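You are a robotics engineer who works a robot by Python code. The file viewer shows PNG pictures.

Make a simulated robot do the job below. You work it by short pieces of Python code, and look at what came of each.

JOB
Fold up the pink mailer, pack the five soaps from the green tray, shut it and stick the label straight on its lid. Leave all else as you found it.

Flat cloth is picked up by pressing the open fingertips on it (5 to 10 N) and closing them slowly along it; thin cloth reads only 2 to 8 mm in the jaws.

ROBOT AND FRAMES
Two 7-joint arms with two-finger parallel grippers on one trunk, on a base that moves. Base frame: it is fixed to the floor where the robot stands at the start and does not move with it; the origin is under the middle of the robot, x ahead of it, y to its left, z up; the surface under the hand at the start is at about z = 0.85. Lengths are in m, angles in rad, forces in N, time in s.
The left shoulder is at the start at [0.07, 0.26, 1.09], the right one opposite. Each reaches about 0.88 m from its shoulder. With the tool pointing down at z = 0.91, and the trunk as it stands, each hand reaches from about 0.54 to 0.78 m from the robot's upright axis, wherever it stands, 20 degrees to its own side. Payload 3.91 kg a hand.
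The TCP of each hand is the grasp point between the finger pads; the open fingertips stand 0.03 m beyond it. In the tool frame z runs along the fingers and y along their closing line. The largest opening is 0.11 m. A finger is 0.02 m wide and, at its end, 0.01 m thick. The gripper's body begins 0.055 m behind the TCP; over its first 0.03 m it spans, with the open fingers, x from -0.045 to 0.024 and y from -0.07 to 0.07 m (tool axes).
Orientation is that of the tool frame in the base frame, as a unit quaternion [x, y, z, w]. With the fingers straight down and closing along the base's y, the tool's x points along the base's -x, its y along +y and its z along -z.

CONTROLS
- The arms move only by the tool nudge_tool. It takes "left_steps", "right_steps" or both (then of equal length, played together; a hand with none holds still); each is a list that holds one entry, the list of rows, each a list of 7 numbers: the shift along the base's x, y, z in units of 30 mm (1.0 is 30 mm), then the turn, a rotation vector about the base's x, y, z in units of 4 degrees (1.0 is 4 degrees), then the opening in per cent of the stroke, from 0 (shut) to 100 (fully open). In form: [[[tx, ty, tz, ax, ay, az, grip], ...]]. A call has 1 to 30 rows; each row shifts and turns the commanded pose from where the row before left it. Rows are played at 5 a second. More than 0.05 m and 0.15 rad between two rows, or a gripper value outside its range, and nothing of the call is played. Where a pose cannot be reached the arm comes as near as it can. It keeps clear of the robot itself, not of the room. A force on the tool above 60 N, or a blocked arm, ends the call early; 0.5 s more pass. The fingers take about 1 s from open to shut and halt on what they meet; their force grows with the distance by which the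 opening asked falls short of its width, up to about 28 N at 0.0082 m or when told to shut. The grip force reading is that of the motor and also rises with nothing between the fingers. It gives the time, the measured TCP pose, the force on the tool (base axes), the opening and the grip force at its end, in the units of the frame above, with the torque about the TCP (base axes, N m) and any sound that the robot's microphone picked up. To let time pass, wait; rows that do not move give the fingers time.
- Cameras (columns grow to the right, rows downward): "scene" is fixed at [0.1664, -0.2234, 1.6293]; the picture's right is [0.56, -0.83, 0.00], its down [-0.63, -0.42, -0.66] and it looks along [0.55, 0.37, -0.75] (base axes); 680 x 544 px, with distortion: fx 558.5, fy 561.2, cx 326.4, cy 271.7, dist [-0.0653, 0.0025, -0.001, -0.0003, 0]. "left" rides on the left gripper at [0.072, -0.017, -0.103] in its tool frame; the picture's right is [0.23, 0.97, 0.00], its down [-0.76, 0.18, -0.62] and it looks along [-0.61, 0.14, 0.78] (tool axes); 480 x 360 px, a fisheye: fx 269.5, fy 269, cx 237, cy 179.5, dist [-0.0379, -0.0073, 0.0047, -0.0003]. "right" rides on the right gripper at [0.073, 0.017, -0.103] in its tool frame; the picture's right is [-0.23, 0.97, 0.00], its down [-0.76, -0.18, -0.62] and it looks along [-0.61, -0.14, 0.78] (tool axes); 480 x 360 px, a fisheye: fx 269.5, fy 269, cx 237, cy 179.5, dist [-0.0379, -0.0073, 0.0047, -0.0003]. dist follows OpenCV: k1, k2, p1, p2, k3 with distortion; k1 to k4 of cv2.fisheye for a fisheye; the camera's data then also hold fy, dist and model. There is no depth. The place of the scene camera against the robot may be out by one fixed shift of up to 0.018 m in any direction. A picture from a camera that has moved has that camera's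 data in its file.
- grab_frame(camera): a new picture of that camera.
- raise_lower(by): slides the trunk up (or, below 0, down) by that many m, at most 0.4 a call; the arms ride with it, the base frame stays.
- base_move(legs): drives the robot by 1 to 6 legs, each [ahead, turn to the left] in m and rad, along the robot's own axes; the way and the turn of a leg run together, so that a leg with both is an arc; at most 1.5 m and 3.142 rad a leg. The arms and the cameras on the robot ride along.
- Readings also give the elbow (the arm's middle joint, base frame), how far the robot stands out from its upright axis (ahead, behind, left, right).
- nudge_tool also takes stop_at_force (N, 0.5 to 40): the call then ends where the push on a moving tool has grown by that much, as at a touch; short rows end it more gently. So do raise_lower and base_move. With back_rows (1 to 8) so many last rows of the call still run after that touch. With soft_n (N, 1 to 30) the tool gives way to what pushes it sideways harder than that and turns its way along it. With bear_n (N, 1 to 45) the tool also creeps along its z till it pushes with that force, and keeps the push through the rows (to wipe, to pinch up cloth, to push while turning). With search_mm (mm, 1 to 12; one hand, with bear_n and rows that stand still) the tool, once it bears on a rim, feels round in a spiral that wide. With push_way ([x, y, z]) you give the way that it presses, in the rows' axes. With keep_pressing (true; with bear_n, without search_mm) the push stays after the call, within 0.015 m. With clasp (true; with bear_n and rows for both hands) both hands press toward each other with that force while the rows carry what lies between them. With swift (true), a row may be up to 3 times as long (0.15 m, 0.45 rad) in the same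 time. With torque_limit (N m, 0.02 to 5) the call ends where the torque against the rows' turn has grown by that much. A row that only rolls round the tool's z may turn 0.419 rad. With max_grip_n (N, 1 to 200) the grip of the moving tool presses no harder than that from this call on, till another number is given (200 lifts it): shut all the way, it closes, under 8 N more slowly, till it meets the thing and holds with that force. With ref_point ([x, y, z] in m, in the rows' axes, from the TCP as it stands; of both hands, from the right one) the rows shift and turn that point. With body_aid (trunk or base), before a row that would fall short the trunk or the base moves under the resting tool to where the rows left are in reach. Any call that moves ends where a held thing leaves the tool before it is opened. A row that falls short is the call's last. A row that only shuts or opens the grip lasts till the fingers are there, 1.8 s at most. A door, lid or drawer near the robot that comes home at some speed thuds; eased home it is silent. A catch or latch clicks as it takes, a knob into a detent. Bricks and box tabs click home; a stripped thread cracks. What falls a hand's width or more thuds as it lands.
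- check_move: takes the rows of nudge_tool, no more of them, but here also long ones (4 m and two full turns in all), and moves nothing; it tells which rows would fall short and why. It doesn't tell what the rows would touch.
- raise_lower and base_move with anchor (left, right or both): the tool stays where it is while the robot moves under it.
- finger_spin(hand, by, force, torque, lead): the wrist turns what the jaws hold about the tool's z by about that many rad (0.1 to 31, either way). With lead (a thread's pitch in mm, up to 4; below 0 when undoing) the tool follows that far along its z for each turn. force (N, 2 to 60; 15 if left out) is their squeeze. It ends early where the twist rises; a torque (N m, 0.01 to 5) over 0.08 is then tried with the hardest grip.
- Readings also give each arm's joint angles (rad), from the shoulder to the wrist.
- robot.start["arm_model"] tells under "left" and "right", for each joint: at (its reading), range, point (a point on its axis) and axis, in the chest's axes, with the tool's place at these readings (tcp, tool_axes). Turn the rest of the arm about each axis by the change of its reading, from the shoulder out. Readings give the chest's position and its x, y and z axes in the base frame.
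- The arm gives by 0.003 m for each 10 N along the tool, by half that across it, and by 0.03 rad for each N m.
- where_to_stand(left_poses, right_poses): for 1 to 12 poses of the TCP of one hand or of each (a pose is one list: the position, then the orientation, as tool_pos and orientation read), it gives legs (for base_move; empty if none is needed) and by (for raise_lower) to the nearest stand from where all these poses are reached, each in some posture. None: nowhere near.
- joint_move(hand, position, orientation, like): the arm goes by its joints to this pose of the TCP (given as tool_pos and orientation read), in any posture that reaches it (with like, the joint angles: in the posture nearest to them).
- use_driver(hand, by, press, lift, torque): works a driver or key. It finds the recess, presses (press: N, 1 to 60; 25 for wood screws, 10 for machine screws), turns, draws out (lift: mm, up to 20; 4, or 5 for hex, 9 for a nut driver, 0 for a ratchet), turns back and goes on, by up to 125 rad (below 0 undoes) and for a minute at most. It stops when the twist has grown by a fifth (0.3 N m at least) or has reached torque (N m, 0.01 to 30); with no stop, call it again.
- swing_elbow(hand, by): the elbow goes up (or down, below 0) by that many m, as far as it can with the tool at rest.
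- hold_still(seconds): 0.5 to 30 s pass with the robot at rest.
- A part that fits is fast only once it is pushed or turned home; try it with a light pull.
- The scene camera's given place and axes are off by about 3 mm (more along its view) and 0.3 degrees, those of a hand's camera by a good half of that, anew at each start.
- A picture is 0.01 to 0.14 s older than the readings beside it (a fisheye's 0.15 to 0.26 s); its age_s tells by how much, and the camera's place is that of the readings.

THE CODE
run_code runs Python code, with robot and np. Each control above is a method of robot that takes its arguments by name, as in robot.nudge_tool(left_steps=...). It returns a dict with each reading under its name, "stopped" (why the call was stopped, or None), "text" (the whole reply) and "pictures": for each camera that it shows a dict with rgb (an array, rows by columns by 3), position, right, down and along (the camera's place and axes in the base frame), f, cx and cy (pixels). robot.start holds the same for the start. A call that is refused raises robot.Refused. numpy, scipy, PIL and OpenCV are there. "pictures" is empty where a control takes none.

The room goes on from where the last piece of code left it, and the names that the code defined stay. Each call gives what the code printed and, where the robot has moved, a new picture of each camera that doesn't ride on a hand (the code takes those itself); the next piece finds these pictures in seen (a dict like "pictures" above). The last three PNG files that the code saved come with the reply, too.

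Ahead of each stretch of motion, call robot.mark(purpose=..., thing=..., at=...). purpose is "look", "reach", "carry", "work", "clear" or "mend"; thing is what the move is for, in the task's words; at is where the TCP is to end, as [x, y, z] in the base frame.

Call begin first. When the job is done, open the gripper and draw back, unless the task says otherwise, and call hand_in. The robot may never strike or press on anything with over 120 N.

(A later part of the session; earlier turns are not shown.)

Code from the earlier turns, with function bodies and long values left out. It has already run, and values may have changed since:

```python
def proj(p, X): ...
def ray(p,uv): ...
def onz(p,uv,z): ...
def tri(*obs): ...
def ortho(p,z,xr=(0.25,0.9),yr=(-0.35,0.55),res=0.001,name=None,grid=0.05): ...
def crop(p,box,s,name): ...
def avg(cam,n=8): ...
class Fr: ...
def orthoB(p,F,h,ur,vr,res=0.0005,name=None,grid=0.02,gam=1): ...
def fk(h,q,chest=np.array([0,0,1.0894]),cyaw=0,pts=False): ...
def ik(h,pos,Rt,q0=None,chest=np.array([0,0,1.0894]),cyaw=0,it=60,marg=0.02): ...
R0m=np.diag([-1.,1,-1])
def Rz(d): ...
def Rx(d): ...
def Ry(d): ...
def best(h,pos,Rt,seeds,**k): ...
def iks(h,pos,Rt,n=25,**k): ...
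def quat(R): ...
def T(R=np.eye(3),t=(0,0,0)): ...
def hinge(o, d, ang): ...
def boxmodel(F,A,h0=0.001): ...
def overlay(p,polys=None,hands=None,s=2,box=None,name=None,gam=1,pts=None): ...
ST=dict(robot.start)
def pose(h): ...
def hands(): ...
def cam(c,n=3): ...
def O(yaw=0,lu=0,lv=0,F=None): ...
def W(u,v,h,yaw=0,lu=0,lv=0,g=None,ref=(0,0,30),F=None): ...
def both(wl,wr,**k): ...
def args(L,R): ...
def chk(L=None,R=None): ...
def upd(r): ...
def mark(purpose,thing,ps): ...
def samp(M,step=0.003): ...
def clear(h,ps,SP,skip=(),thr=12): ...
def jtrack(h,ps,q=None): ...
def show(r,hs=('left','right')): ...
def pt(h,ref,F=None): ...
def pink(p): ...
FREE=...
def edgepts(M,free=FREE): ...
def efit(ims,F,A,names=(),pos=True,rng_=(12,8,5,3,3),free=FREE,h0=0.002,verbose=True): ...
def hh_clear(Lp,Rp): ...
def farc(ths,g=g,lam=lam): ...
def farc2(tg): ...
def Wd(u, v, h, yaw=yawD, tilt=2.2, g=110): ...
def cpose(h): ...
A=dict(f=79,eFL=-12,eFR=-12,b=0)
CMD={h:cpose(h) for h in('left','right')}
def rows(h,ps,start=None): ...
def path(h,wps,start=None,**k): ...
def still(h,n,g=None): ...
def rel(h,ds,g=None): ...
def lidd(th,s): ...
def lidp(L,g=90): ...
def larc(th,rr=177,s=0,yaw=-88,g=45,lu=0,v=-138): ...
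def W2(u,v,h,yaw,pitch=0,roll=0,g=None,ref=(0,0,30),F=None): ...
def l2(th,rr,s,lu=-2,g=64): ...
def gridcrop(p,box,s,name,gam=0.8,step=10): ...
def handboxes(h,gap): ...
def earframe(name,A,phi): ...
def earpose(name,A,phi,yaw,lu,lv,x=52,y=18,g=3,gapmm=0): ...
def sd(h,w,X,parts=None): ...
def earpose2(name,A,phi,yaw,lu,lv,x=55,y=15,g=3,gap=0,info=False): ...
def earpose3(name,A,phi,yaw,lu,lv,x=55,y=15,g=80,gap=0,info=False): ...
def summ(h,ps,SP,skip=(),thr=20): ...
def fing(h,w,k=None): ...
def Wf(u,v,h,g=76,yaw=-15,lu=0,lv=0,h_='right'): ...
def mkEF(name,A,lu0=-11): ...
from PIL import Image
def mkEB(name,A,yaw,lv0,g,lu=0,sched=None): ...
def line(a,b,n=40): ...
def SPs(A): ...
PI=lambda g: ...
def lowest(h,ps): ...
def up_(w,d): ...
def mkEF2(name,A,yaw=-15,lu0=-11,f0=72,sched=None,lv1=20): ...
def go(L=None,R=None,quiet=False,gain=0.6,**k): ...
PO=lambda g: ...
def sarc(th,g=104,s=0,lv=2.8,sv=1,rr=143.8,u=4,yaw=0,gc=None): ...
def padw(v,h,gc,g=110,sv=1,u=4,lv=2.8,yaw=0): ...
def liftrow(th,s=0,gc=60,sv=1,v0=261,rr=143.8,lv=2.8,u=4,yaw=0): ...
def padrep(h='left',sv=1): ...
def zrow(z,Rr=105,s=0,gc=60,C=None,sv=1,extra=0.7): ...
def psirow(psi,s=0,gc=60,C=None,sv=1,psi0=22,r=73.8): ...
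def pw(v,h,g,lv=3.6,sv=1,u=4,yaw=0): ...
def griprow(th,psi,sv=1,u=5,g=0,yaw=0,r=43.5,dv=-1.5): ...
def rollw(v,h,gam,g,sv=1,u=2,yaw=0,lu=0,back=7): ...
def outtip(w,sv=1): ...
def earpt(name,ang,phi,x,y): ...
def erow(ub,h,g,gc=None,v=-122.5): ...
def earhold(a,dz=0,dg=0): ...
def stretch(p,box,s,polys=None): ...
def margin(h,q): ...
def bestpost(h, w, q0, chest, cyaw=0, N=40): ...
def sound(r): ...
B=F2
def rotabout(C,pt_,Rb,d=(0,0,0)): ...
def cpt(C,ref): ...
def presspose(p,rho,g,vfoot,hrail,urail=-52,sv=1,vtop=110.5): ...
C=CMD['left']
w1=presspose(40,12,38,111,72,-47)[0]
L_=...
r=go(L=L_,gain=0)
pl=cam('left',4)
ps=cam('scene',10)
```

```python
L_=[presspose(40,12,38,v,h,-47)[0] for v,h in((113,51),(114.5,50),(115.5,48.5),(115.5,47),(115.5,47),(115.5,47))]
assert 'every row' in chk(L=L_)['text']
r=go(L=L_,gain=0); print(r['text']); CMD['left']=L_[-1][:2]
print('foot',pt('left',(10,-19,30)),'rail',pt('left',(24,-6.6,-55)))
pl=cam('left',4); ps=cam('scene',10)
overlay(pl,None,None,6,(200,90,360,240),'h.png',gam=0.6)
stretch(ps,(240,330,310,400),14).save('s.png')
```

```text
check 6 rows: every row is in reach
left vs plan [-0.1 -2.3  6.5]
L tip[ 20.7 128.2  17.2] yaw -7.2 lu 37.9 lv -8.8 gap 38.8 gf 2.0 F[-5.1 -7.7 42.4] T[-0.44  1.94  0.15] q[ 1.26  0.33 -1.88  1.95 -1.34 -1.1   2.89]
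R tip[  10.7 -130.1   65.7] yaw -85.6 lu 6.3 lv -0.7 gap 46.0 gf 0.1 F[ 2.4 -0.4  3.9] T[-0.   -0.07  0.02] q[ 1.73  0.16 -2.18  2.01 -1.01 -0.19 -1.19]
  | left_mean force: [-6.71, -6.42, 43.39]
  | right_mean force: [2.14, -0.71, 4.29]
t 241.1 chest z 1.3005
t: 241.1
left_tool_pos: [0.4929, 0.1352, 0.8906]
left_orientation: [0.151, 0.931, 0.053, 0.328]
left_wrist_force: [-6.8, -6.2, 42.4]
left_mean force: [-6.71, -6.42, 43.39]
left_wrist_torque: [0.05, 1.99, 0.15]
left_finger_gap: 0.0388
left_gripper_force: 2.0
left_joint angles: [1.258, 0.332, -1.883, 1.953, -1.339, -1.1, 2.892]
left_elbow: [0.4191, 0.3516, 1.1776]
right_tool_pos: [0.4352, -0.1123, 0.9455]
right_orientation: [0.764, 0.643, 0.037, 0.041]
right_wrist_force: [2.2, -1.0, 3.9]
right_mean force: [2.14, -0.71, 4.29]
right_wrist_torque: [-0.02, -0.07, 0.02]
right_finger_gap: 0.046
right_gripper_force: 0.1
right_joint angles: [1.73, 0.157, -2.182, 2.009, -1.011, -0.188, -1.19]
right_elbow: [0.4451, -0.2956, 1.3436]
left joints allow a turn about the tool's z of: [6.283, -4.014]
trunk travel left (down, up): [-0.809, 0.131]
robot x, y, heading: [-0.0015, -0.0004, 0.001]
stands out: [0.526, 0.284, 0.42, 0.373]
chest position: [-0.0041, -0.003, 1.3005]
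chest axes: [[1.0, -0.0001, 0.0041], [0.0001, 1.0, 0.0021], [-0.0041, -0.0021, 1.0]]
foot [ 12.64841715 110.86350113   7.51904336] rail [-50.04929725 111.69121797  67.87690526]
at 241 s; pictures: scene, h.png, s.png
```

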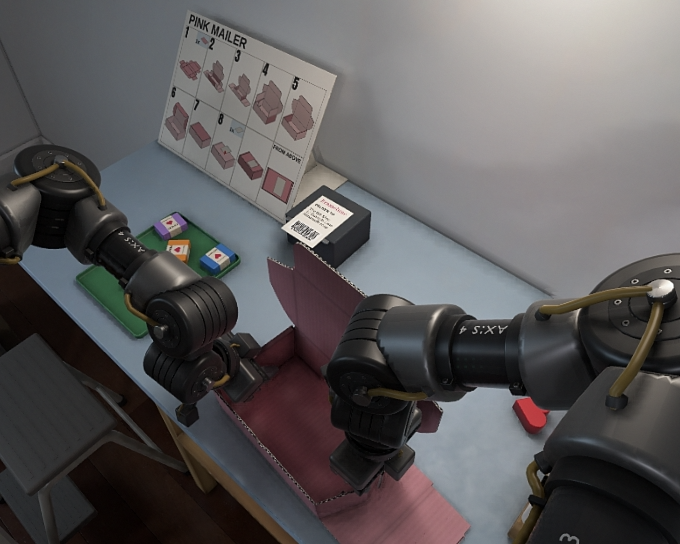

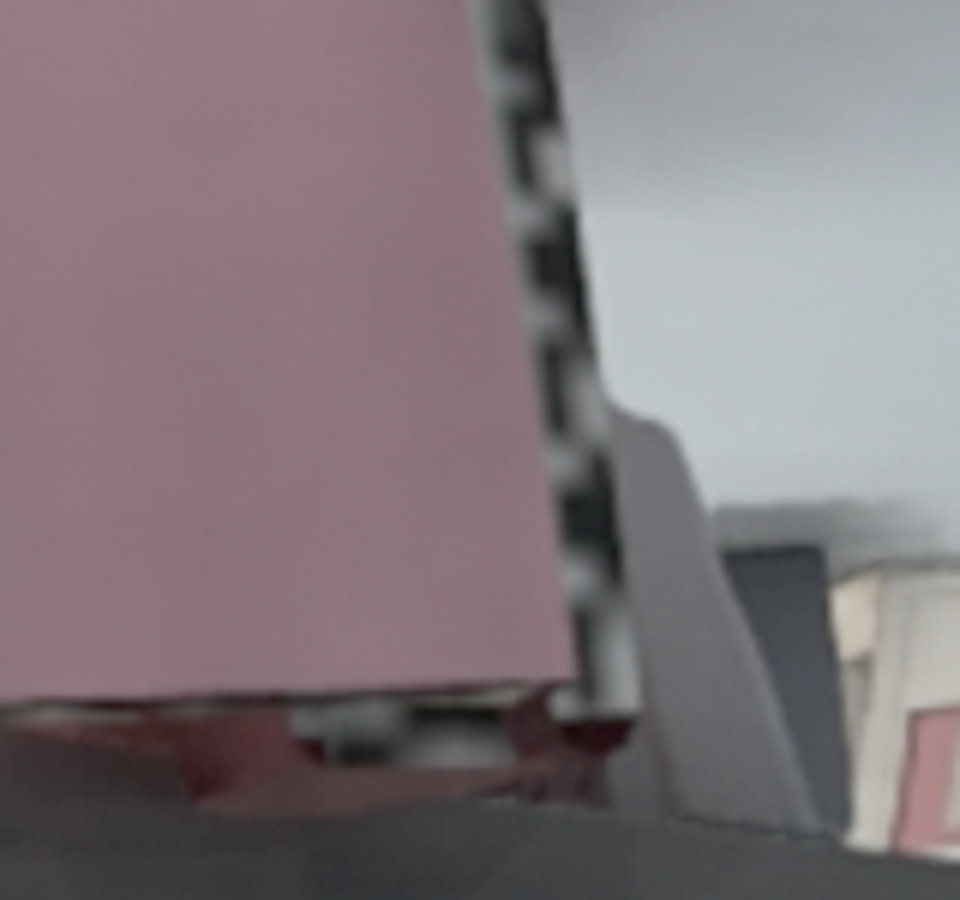

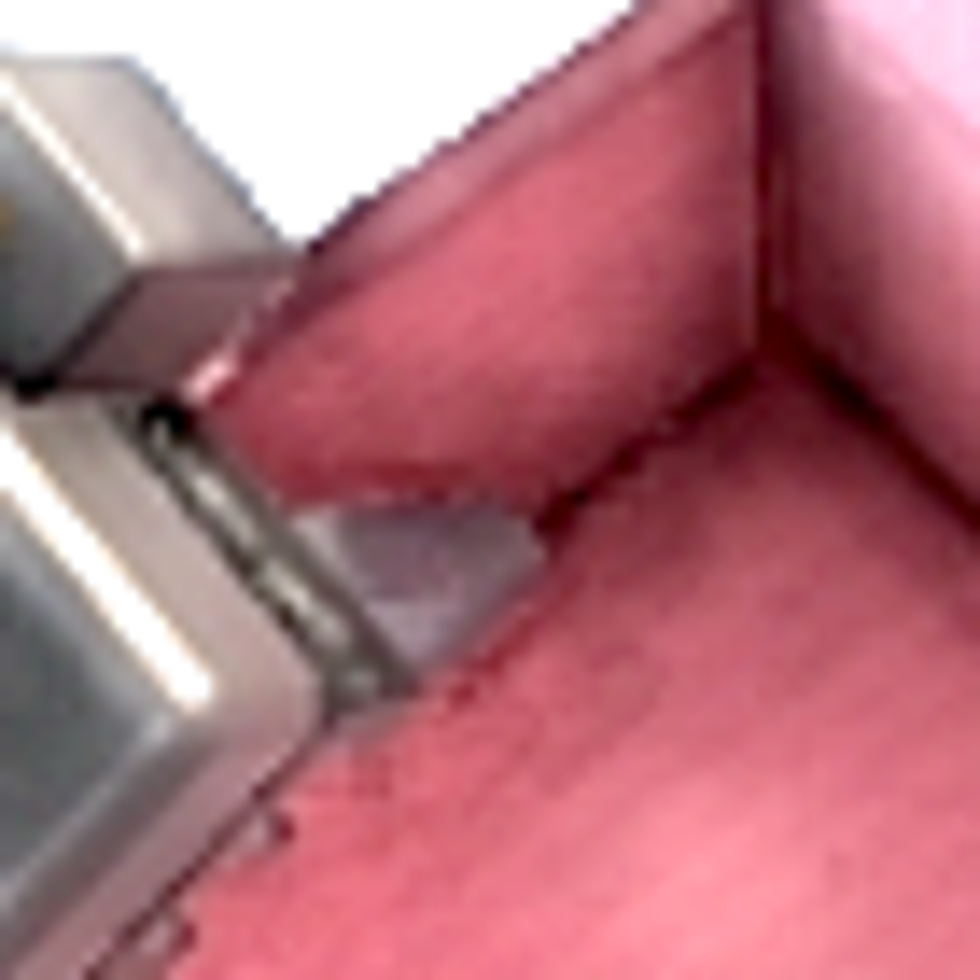

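```python
L_=[presspose(40,12,38,v,h,-47)[0] for v,h in((114,53),(112.5,61),(111.5,68),(111,74),(110.5,78),(110.5,78))]
assert 'every row' in chk(L=L_)['text']
r=go(L=L_,gain=0); sound(r)
print('foot',pt('left',(10,-19,30)),'rail',pt('left',(24,-6.6,-55)))
pl=cam('left',4); ps=cam('scene',10)
overlay(pl,None,None,6,(200,90,360,240),'h.png',gam=0.6)
stretch(ps,(240,330,310,400),14).save('s.png')
```

```text
check 6 rows: every row is in reach
left vs plan [  6.3   1.7 -17. ]
STOPPED: stopped in row 1 (left hand): the force on the tool passed its limit at 68 N (the readings are from after the stop); the commanded pose is now the measured one
L tip[ 30.4 127.3  15.8] yaw -3.1 lu 35.7 lv -6.1 gap 38.4 gf 0.1 F[ 5.4 -2.7 16.1] T[-0.1   0.97  0.11] q[ 0.89  0.42 -1.29  1.91 -1.51 -1.2   2.55]
R tip[  16.4 -129.9   64.7] yaw -85.6 lu 5.8 lv -0.4 gap 46.3 gf 0.5 F[1.8 0.8 2. ] T[ 0.03 -0.08  0.01] q[ 1.73  0.16 -2.18  2.01 -1.01 -0.19 -1.2 ]
  | stops so far: 1, the hardest at 68 N
t 242.5 chest z 1.3036
extra: ['stops so far: 1, the hardest at 68 N', 'stopped in row 1 (left hand): the force on the tool passed its limit at 68 N (the readings are from after the stop); the commanded pose is now the measured one']
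foot [ 22.60703136 109.0110488    7.75770024] rail [-38.39037674 112.98478541  69.71159941]
at 243 s; hardest force stop 68 N; pictures: scene, h.png, s.png
```

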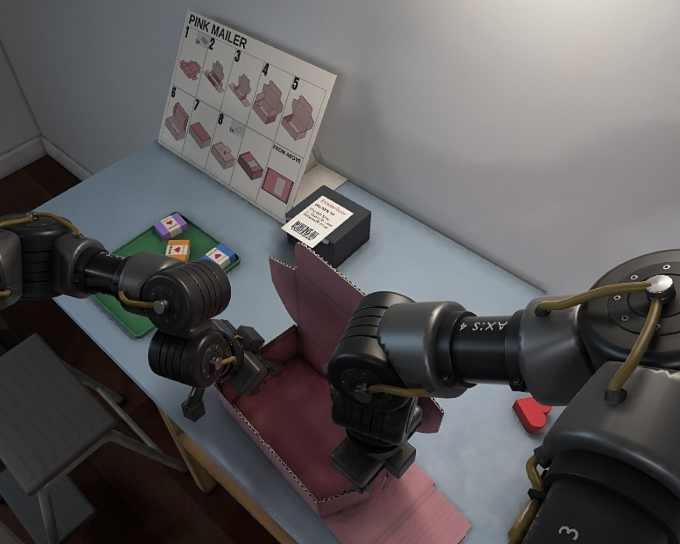

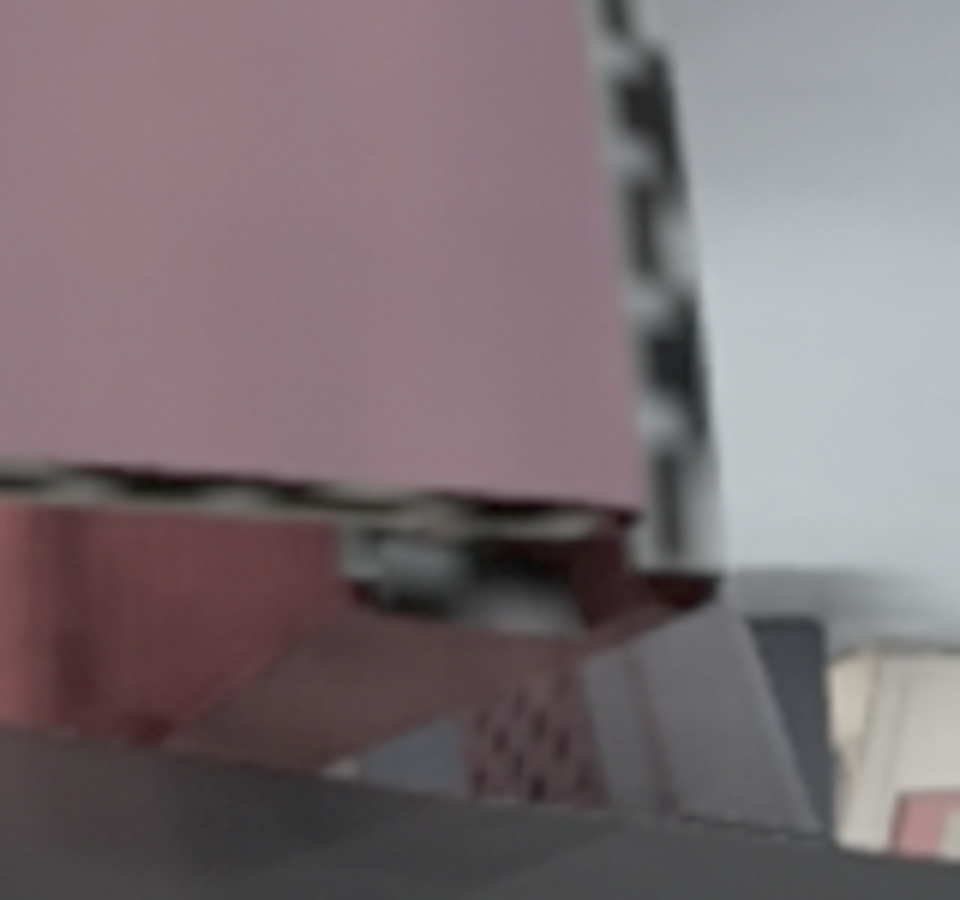

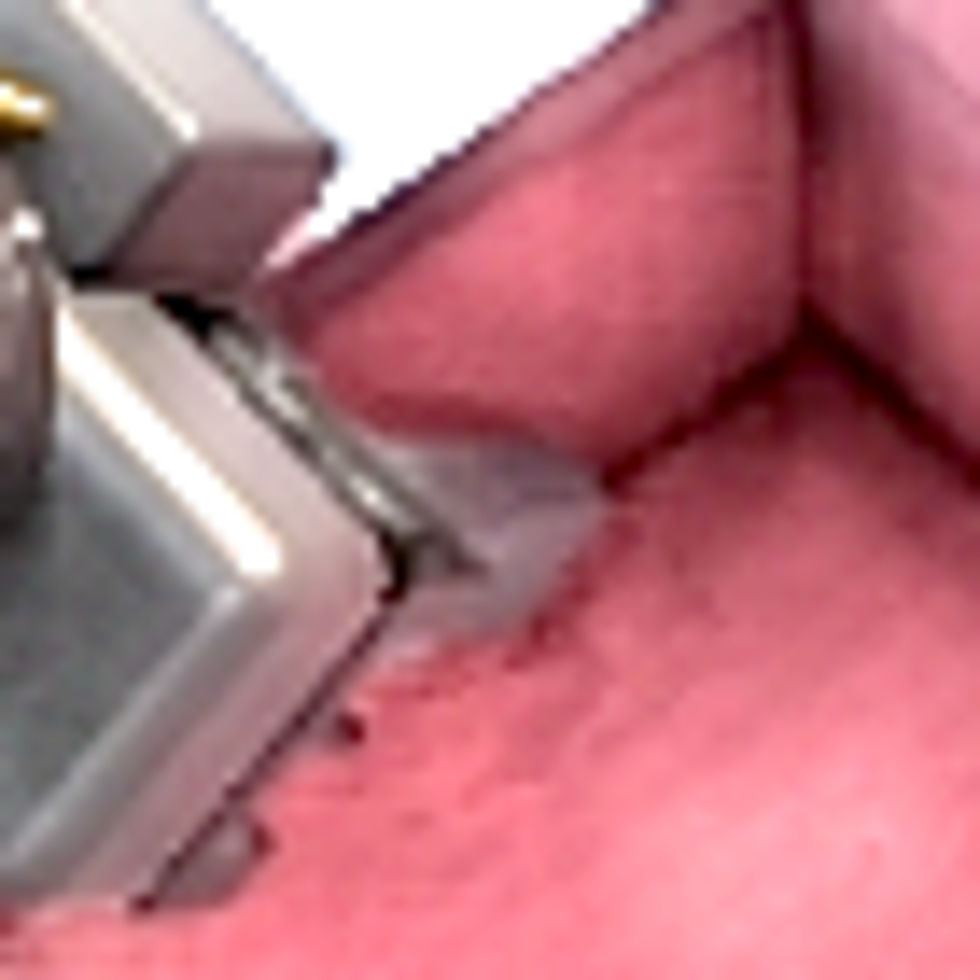

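```python
print(ST['left_elbow'],ST['left_joint angles'])
p,R,Pn,Ax=fk('left',np.array(ST['left_joint angles']),np.array(ST['chest position']),0,True); print(np.round(B.l(Pn)*1000))
ps=cam('scene',4)
F2,a2=efit([ps],B,dict(A,b=86),names=('lid',),pos=True,free={k:FREE[k] for k in('tuck','dL','iR')}); print(B.l(F2.o)*1000)
C=CMD['left']
L_=[(C[0]+np.array([0,0,0.006]),C[1],38)]
wa=presspose(30,5,38,108,86,-36)[0]
L_+=path('left',[wa],start=L_[0],n=3,ease=False)+[wa]
chk(L=L_); print(jtrack('left',L_))
Image.fromarray(ps['rgb']).resize((1360,1088),Image.LANCZOS).save('s.png')
```

```text
[0.3542, 0.3841, 1.0855] [0.89, 0.415, -1.286, 1.913, -1.508, -1.196, 2.553]
[[-420.   70.  454.]
 [-438.  140.  454.]
 [-371.  205.  388.]
 [-193.  332.  235.]
 [ -67.  136.  257.]
 [ -98.  103.  195.]
 [ -66.  109.  150.]]
fit [ 2.1  -0.46  0.32  6.14] n [46] rms 0.24 -> [0.4622 0.0155 0.85  ] -13.91
[2.14731577 0.07128085 0.        ]
check 5 rows: every row is in reach
(array([ 1.07,  0.42, -1.46,  1.92, -1.47, -0.98,  2.67]), np.float64(0.0001))
at 243 s; pictures: scene, s.png
```

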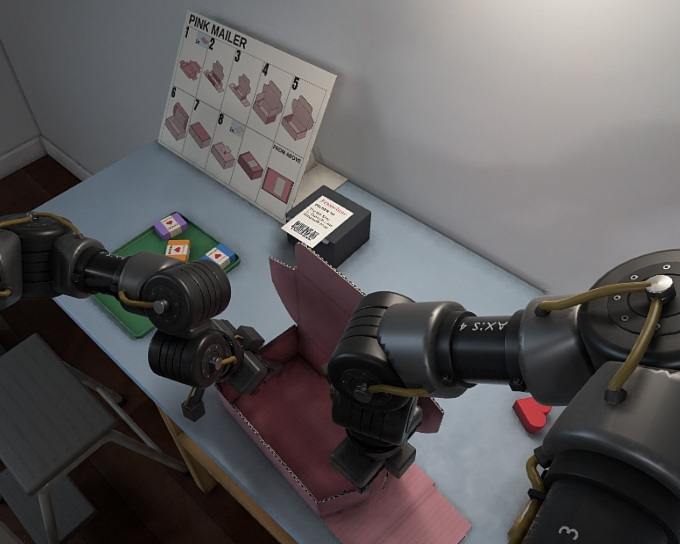

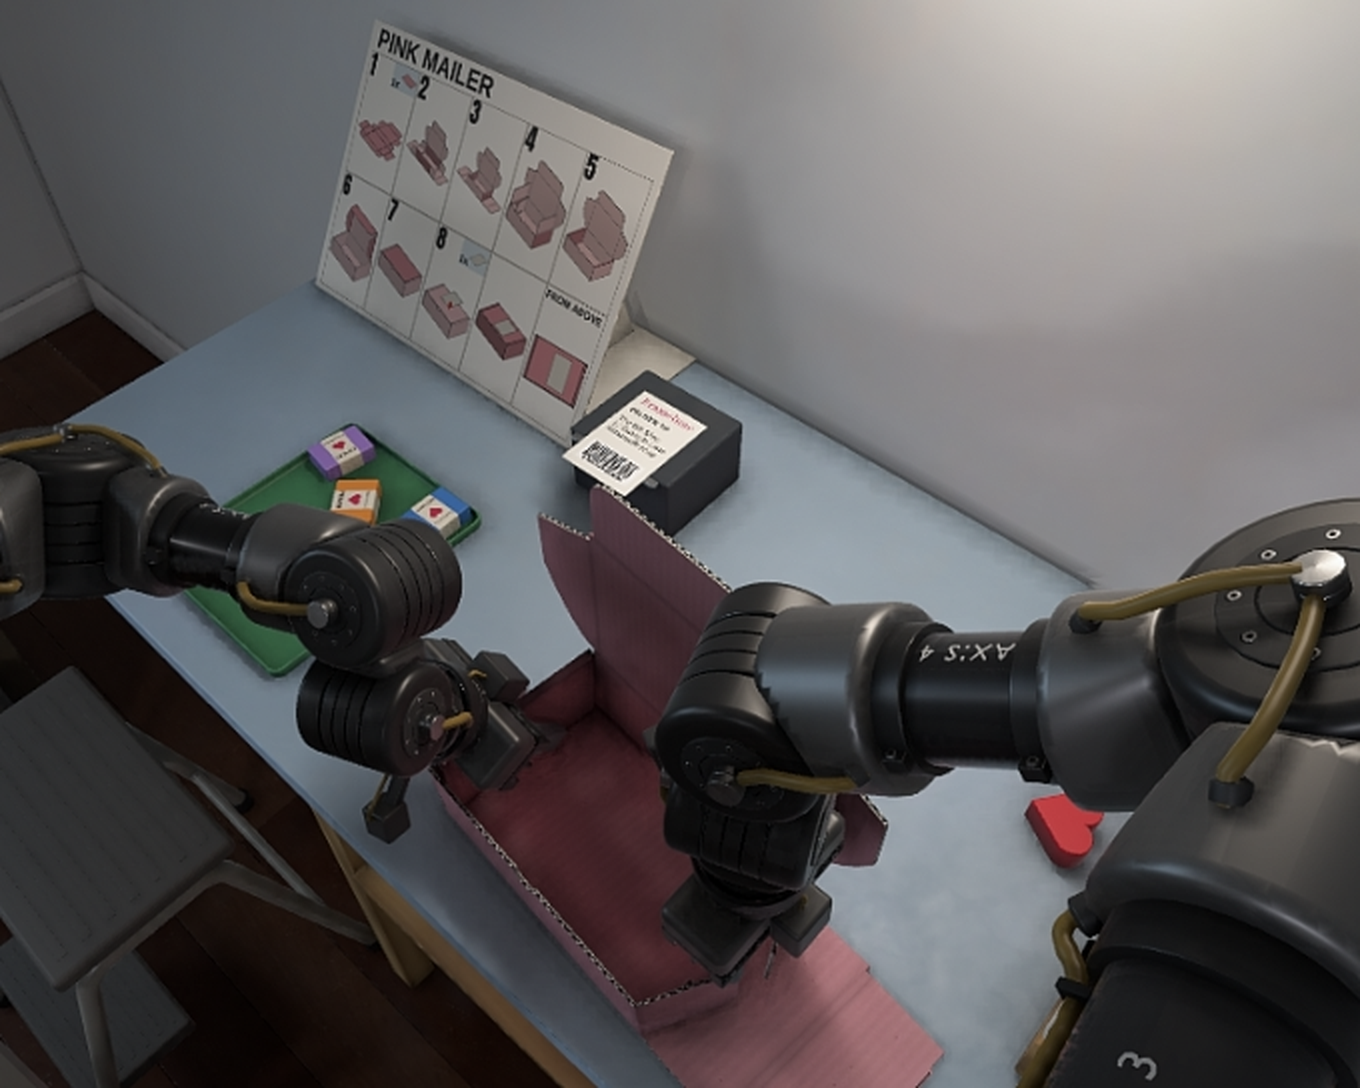

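```python
B=F2
C=CMD['left']
L_=[(C[0]+np.array([0,0,0.006]),C[1],38)]
wa=presspose(30,5,38,107,84,-38)[0]
L_+=path('left',[wa],start=L_[0],n=3,ease=False)+[wa]
assert 'every row' in chk(L=L_)['text']
mark('mend','left side wall of the pink mailer',L_)
r=go(L=L_); sound(r)
print('foot',pt('left',(10,-19,30)),'rail',pt('left',(24,-6.6,-55)))
pl=cam('left',4); ps=cam('scene',10)
overlay(pl,None,None,4,(120,20,360,240),'h.png',gam=0.6)
stretch(ps,(240,325,310,395),14).save('s.png')
```

```text
check 5 rows: every row is in reach
left vs plan [-5.5  1.8  0.4]
L tip[ 20.3 127.9  24.2] yaw -3.9 lu 31.4 lv -5.5 gap 38.4 gf 0.1 F[ 0.2 -0.6  0. ] T[0.   0.02 0.  ] q[ 1.18  0.4  -1.64  1.95 -1.42 -0.97  2.78]
R tip[  12.1 -126.9   63.7] yaw -85.8 lu 6.0 lv -0.5 gap 46.2 gf 0.1 F[-0.1 -0.5  4.6] T[-0.02 -0.06  0.01] q[ 1.73  0.16 -2.18  2.01 -1.01 -0.18 -1.19]
  | stops so far: 1, the hardest at 68 N
t 244.2 chest z 1.2993
extra: ['stops so far: 1, the hardest at 68 N']
foot [ 11.60848947 109.65628819  16.85543207] rail [-44.30971822 114.83644699  83.34663452]
at 244 s; pictures: scene, h.png, s.png
```

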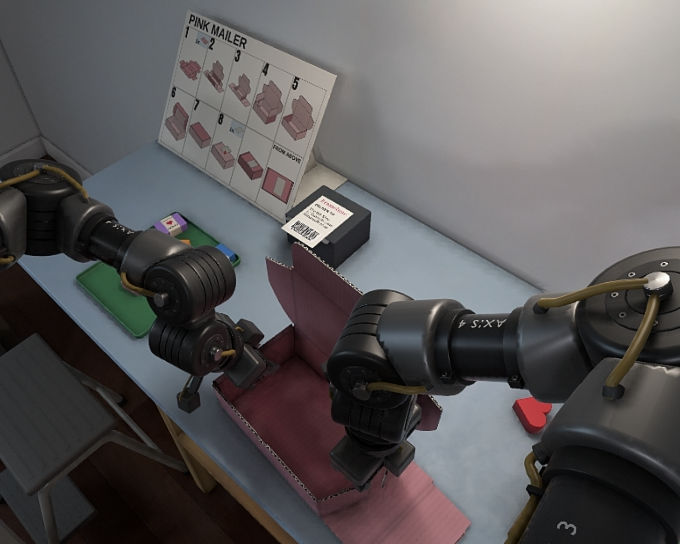

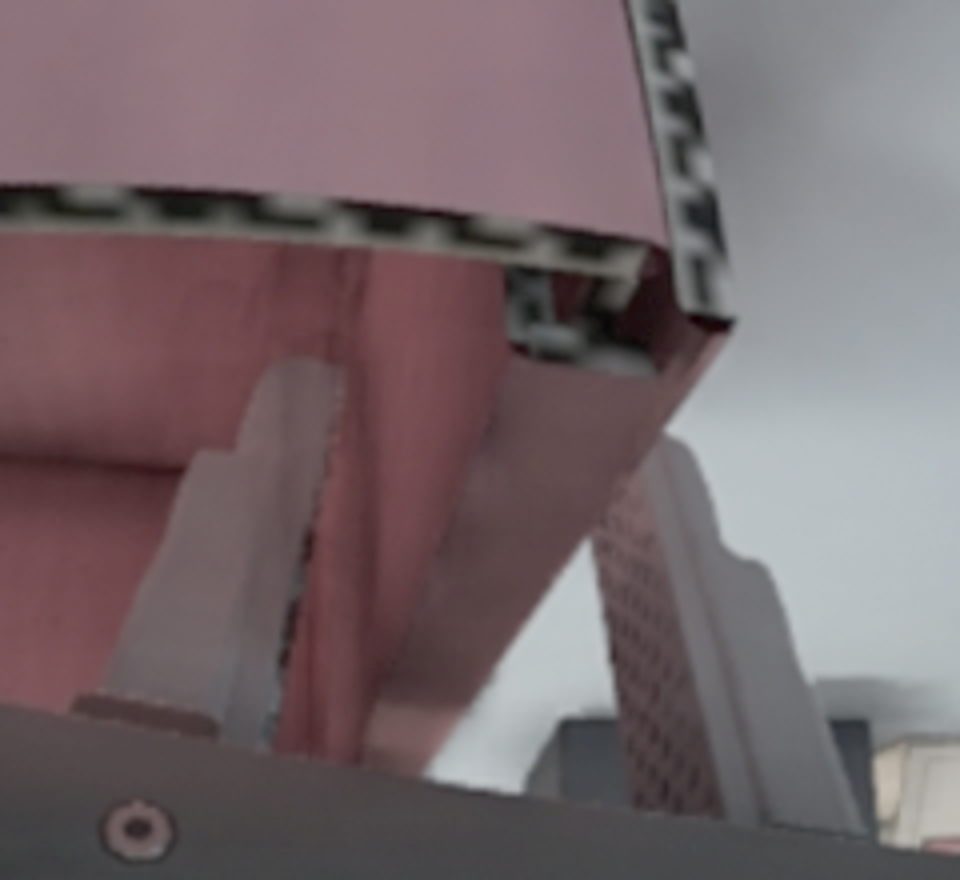

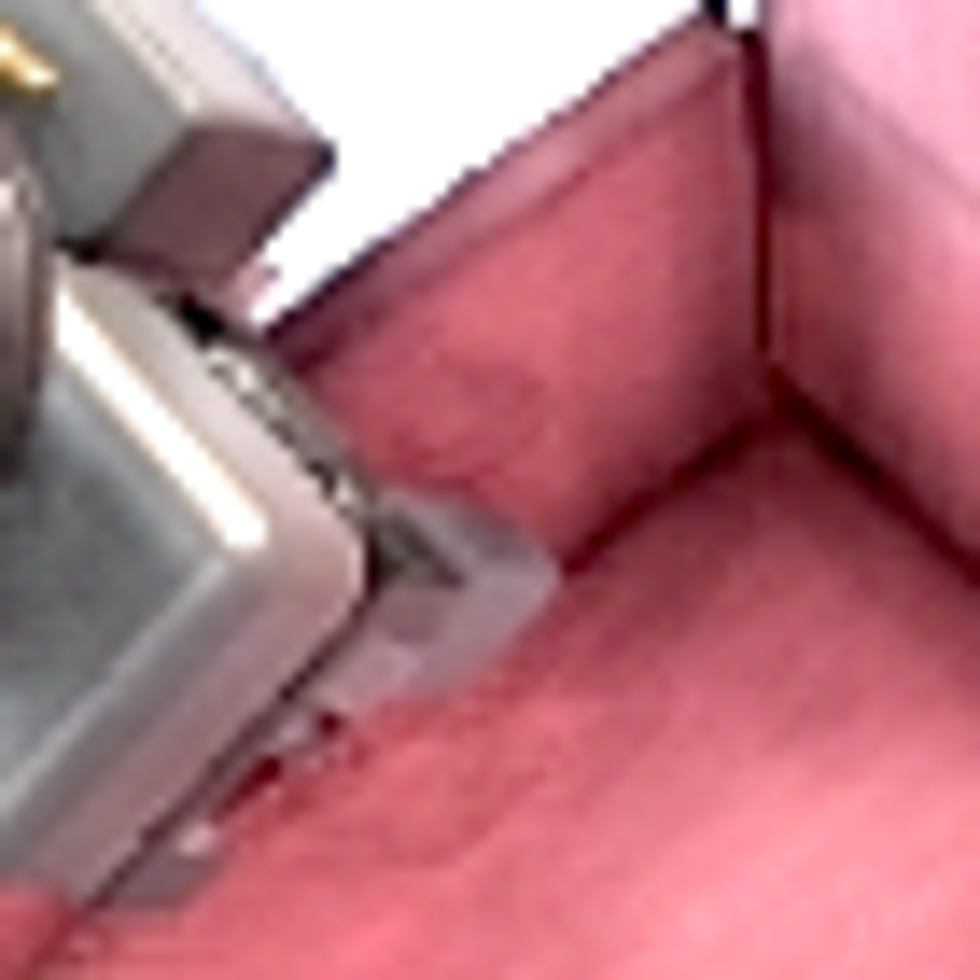

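```python
A.update(f=87,b=87,lid=5,sL=90,aL=88,bL=92,eFR=70,eBR=70)
LH=W(-6,46,9,-15,4,0,g=74)
L_=path('left',[W(2,120,58,-3,24,-2,g=38),W(-10,110,92,-6,14,0,g=38),W(-12,62,92,-12,7,0,g=50),W(-8,48,55,-15,5,0,g=74),LH],v=0.03)
print(len(L_),summ('left',L_,SPs(A),thr=20),hh_clear(L_,still('right',len(L_))))
print([tuple(map(int,cpt(w,(0,-w[2]/2-5,30)))) for w in L_],[tuple(map(int,cpt(w,(0,w[2]/2+5,30)))) for w in L_])
chk(L=L_);
```

```text
10 {'eFL': (8.8, 'fin', 0), 'eBL': (6.8, 'tip', 0), 'sL': (9.7, 'tip', 0), 'aL': (6.6, 'fin', 0), 'iL': (2.9, 'tip', 0), 'base': (6.0, 'tip', 9)} (np.float64(13.9), 'body2', 'cam')
[(16, 101, 29), (5, 97, 48), (-4, 93, 72), (-12, 86, 91), (-16, 58, 91), (-18, 29, 90), (-18, 11, 65), (-18, 6, 38), (-17, 5, 17), (-16, 5, 8)] [(17, 149, 34), (6, 145, 51), (-1, 141, 74), (-7, 134, 92), (-8, 112, 92), (-5, 90, 92), (0, 87, 67), (3, 87, 40), (4, 86, 19), (4, 86, 9)]
check 10 rows: every row is in reach
at 244 s; pictures: scene
```

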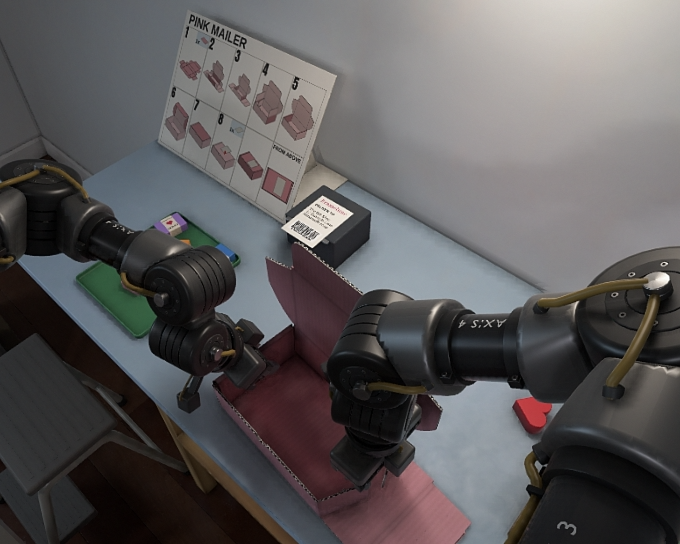

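```python
LH=W(-6,52,10,-15,4,0,g=66)
L_=path('left',[W(2,120,58,-3,24,-2,g=38),W(-10,110,93,-6,14,0,g=38),W(-12,66,93,-12,7,0,g=48),W(-8,54,55,-15,5,0,g=66),LH],v=0.03)
print(hh_clear(L_,still('right',len(L_))))
assert 'every row' in chk(L=L_)['text']
mark('reach','base of the pink mailer',L_)
r=go(L=L_); sound(r)
pl=cam('left',8); ps=cam('scene',8)
overlay(pl,None,None,3,None,'h.png',gam=0.6)
stretch(ps,(200,310,320,430),8).save('s.png')
```

```text
(np.float64(19.9), 'body2', 'cam')
check 10 rows: every row is in reach
left vs plan [-2.  -0.1 -1.5]
L tip[-7.6 52.2  8.5] yaw -15.7 lu 4.7 lv -0.6 gap 66.3 gf 0.0 F[-0.3  0.3 -0.2] T[0.02 0.01 0.  ] q[ 1.47  0.14 -1.96  1.72 -1.17 -0.24  2.62]
R tip[  12.  -127.2   63.5] yaw -85.8 lu 6.0 lv -0.3 gap 46.3 gf 0.1 F[-1.2 -0.8  5.9] T[-0.   -0.08  0.01] q[ 1.74  0.16 -2.18  2.01 -1.01 -0.18 -1.19]
  | stops so far: 1, the hardest at 68 N
t 246.9 chest z 1.2977
extra: ['stops so far: 1, the hardest at 68 N']
at 247 s; pictures: scene, h.png, s.png
```

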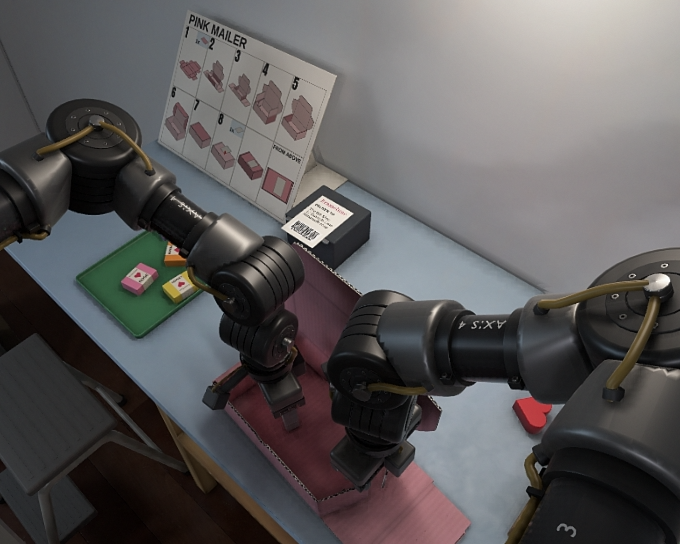

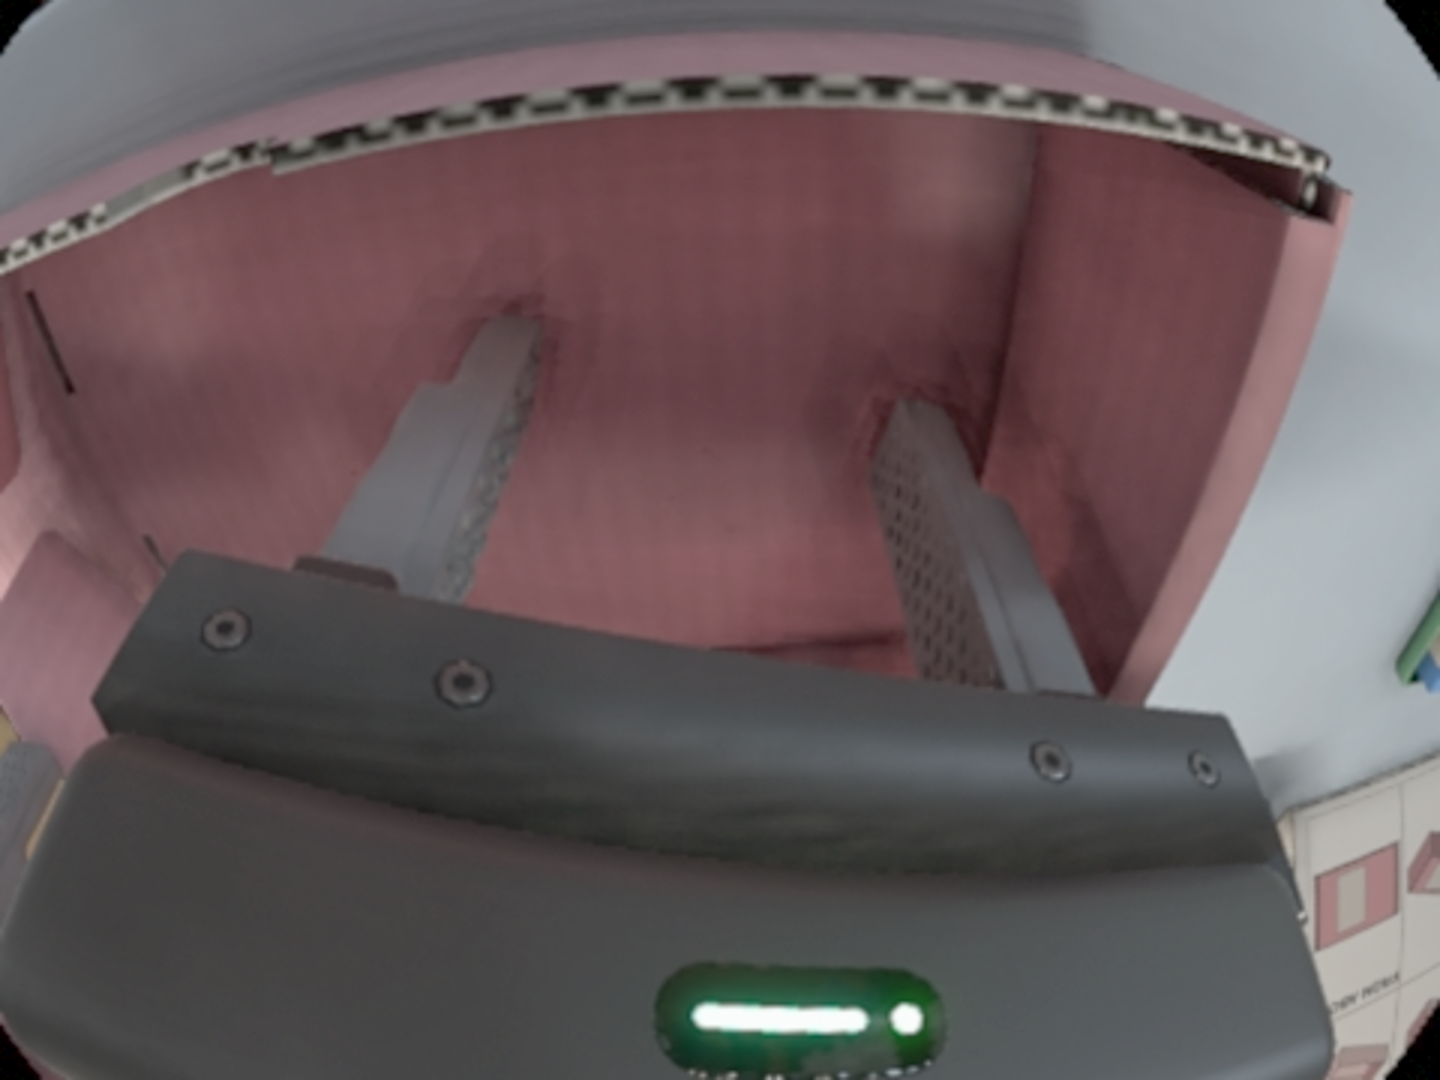

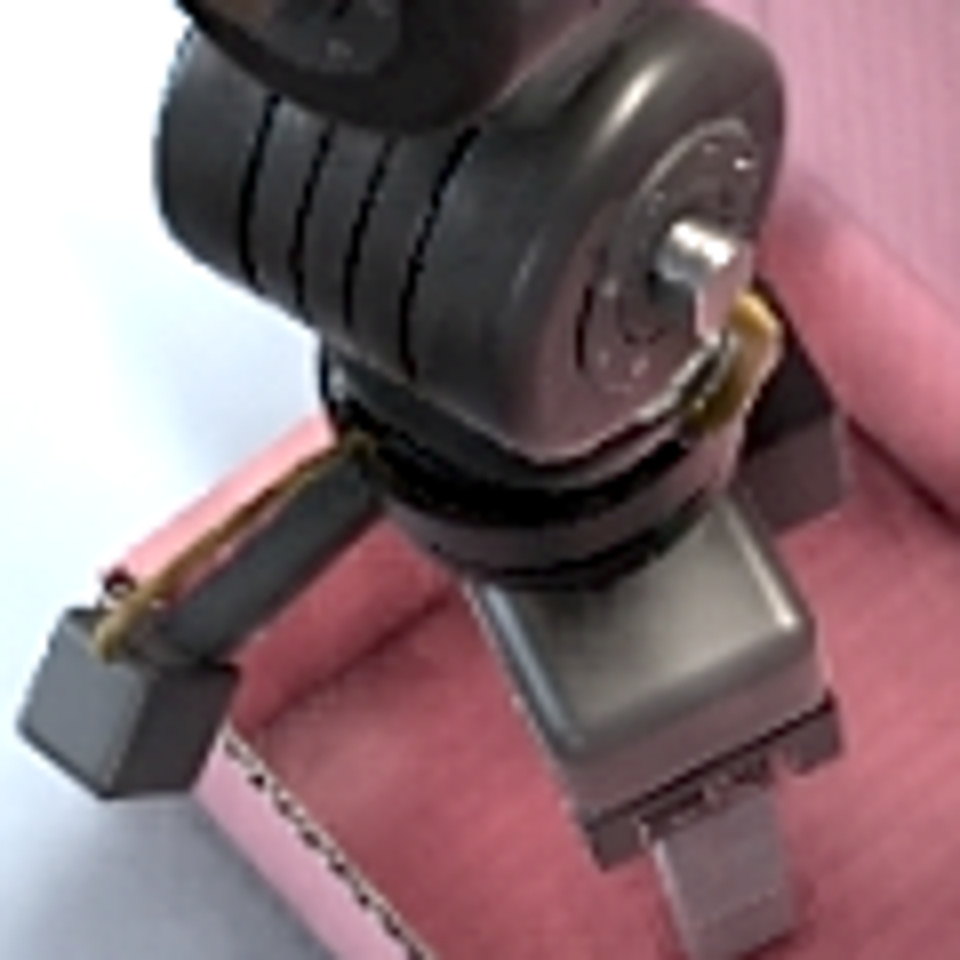

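```python
M=boxmodel(B,dict(A,aL=90,bL=90),0.0015); Ms={k:M[k] for k in('aL','iL','slot0','slot2','slot1','slot3','f')}
a=stretch(pl,(300,30,460,200),6); b=stretch(pl,(300,30,460,200),6,Ms)
Image.fromarray(np.hstack([np.array(a),np.array(b)])).save('h.png')
for uv in [(1035/3,135/3),(1017/3,290/3),(1000/3,390/3),(985/3,465/3)]: print('foot',(B.l(onz(pl,np.array(uv)-0.33,0.8526))*1000).round(1))
for uv in [(1288/3,215/3),(1250/3,360/3),(1160/3,590/3),(1350/3,215/3),(1310/3,360/3),(1215/3,590/3)]: print('top',(B.l(onz(pl,np.array(uv)-0.33,0.9226))*1000).round(1))
for uv in [(31/3,293/3),(70/3,390/3)]: print('rslot',(B.l(onz(pl,np.array(uv)-0.33,0.8526))*1000).round(1))
```

```text
foot [-61.1 110.2   2.6]
foot [-29.4 110.6   2.6]
foot [ -6.3 110.6   2.6]
foot [ 13.4 110.6   2.6]
top [-73.9 110.6  72.6]
top [-56.4 110.9  72.6]
top [-20.5 111.   72.6]
top [-75.6 120.   72.6]
top [-57.1 120.5  72.6]
top [-19.5 121.2  72.6]
rslot [ -55.  -105.7    2.6]
rslot [ -26.6 -106.3    2.6]
at 247 s; pictures: h.png
```

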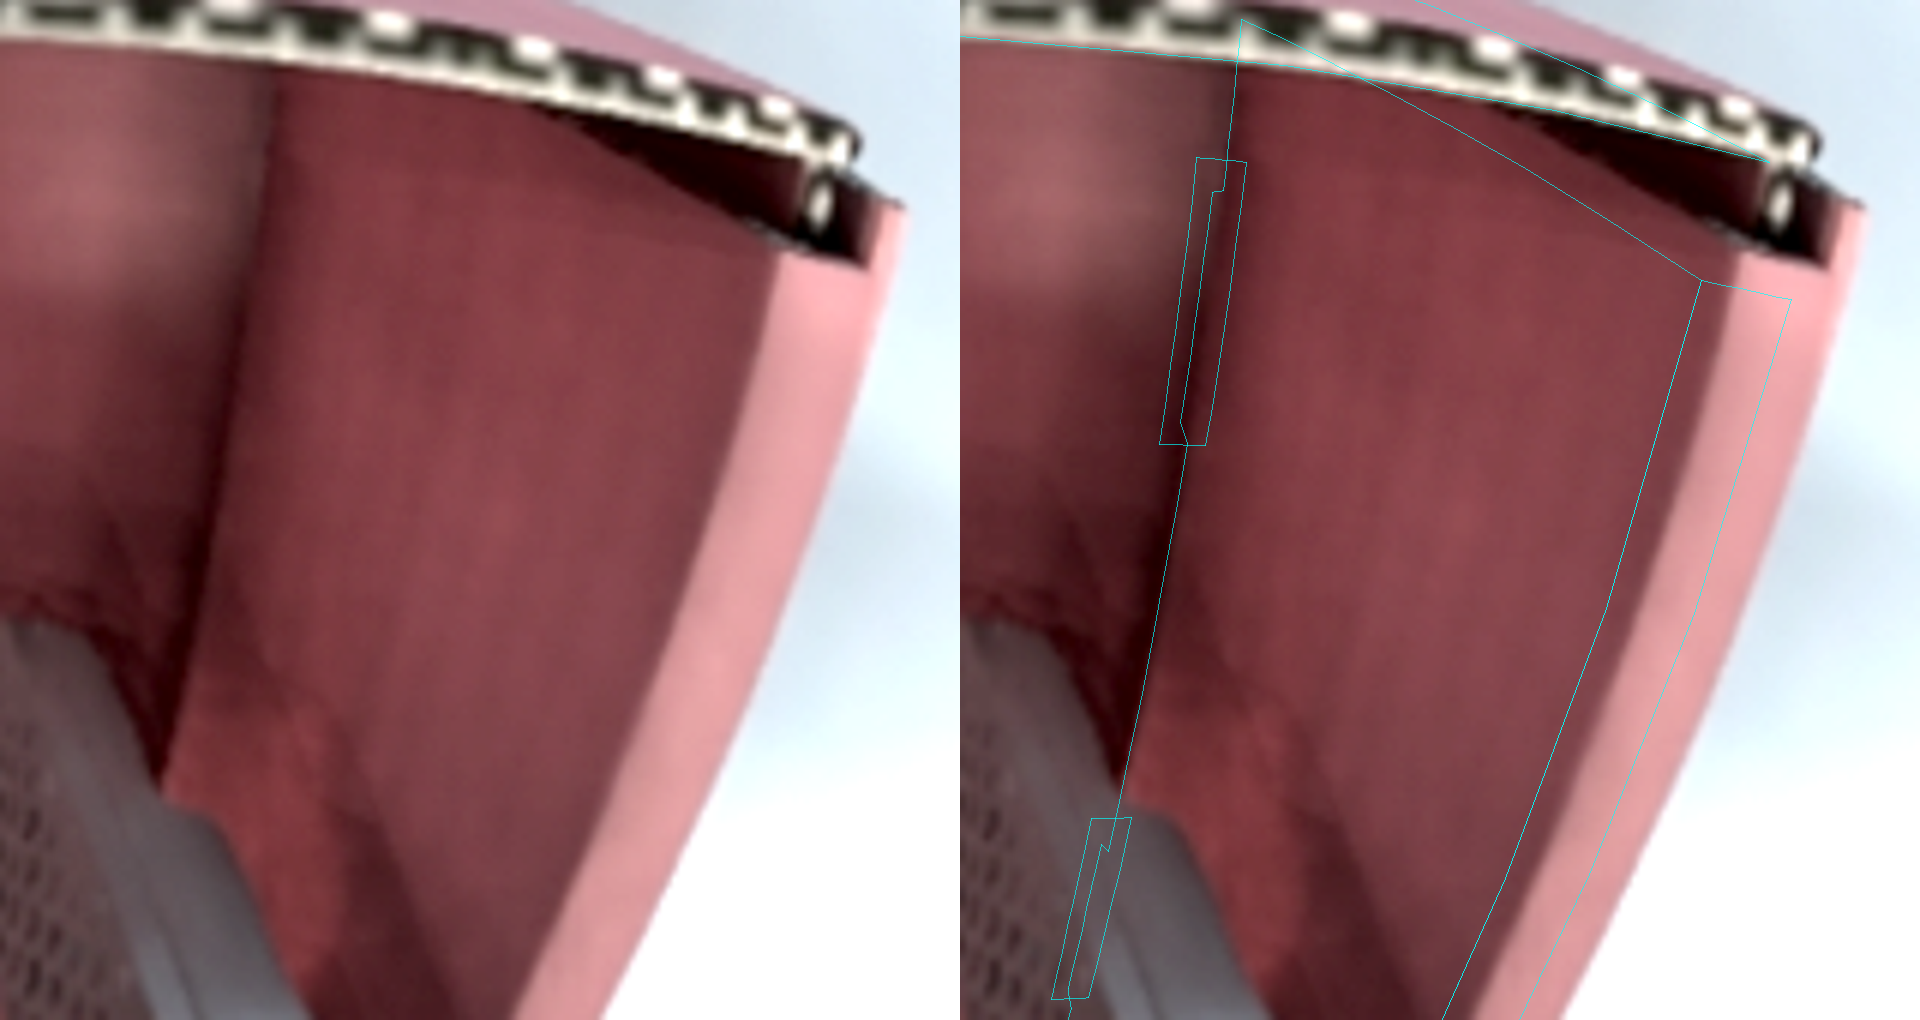

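```python
print([k for k in ST if not k.startswith(('left','right'))])
F2,a2=efit([ps],B,dict(A,b=87),names=('lid',),pos=True,free={k:FREE[k] for k in('tuck','dR','iR')}); print(B.l(F2.o)*1000)
def toppress(h,v=110.5,sv=1,lean=20,g=62,u=-4,yaw=-90): return W(u,sv*v,h,yaw,0,-sv*lean,g=g)
L_=path('left',[W(-6,56,60,-35,3,-2,g=64),W(-4,80,96,-65,1,-12,g=62),toppress(88,107),toppress(78)],v=0.03,w=0.14)
print(len(L_),summ('left',L_,SPs(A),thr=20),hh_clear(L_,still('right',len(L_))),jtrack('left',L_))
P_=[toppress(h) for h in(72,67,62,58,56,56,56)]
print(hh_clear(P_,still('right',len(P_))))
chk(L=L_+P_);
```

```text
['stopped', 'text', 't', 'trunk travel left (down, up)', 'robot x, y, heading', 'stands out', 'chest position', 'chest axes', 'pictures', 'arm_model', 'stopped in row 11 (right hand)', 'stopped in row 2 (right hand)', 'stopped in row 8 (right hand)', 'stopped in row 5 (left hand)', 'stops so far', 'stopped in row 1 (left hand)']
fit [ 3.61  4.32 -0.25  6.52] n [36] rms 0.5 -> [0.4658 0.0198 0.85  ] -14.16
[2.46747193 5.06441535 0.        ]
13 {'base': (13.5, 'tip', 0), 'eFL': (11.4, 'tip', 12), 'eBL': (11.5, 'tip', 12), 'sL': (8.2, 'tip', 12), 'aL': (5.5, 'tip', 12), 'iL': (5.5, 'tip', 12), 'tuck': (15.1, 'body2', 8), 'lid': (15.7, 'body2', 8)} (np.float64(13.0), 'wrist', 'cam') (array([ 1.71, -0.03, -2.15,  1.7 , -1.32,  0.03,  1.45]), np.float64(0.0001))
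(np.float64(25.7), 'wrist', 'cam')
check 20 rows: every row is in reach
at 247 s; pictures: scene
```

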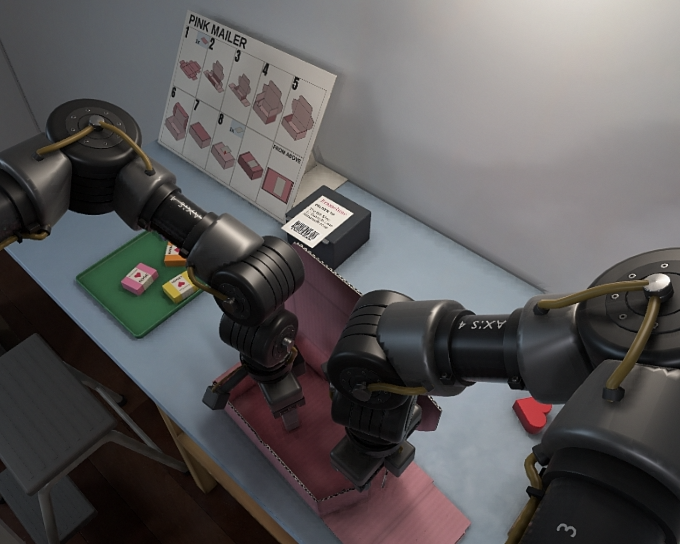

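```python
tpz=lambda h,v=110.5: toppress(h,v,lean=17)
L_=path('left',[W(-6,62,60,-35,3,0,g=64),W(-4,90,96,-65,1,-9,g=62),tpz(88,109),tpz(79)],v=0.03,w=0.14)
print(len(L_),summ('left',L_,SPs(A),thr=20),hh_clear(L_,still('right',len(L_))),jtrack('left',L_))
assert 'every row' in chk(L=L_)['text']
mark('reach','top of the left side wall of the pink mailer',L_)
r=go(L=L_); sound(r)
pl=cam('left',5)
overlay(pl,boxmodel(B,dict(A,aL=90,bL=90),0.0015),None,3,None,'h.png',gam=0.6)
```

```text
12 {'base': (14.4, 'tip', 0), 'eFL': (12.3, 'fin', 0), 'eBL': (12.2, 'tip', 2), 'sL': (8.9, 'tip', 11), 'aL': (5.2, 'tip', 3), 'iL': (5.2, 'tip', 3), 'tuck': (15.3, 'body2', 7), 'lid': (15.7, 'body2', 7)} (np.float64(21.8), 'body2', 'cam') (array([ 1.72,  0.01, -2.13,  1.73, -1.29,  0.02,  1.43]), np.float64(0.0001))
check 12 rows: every row is in reach
left vs plan [-0.4  1.6  0.4]
L tip[ -4.4 112.2  79.4] yaw -90.0 lu 0.0 lv -17.0 gap 62.3 gf 0.1 F[-0.1 -0.8  0.3] T[ 0.05 -0.02  0.  ] q[ 1.73  0.   -2.17  1.73 -1.25  0.04  1.45]
R tip[  12.  -127.1   63.5] yaw -85.8 lu 6.1 lv -0.2 gap 46.3 gf 0.0 F[-0.8  0.5  5.8] T[-0.04 -0.1  -0.02] q[ 1.73  0.16 -2.18  2.01 -1.01 -0.18 -1.2 ]
  | stops so far: 1, the hardest at 68 N
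t 249.7 chest z 1.3013
extra: ['stops so far: 1, the hardest at 68 N']
at 250 s; pictures: scene, h.png
```

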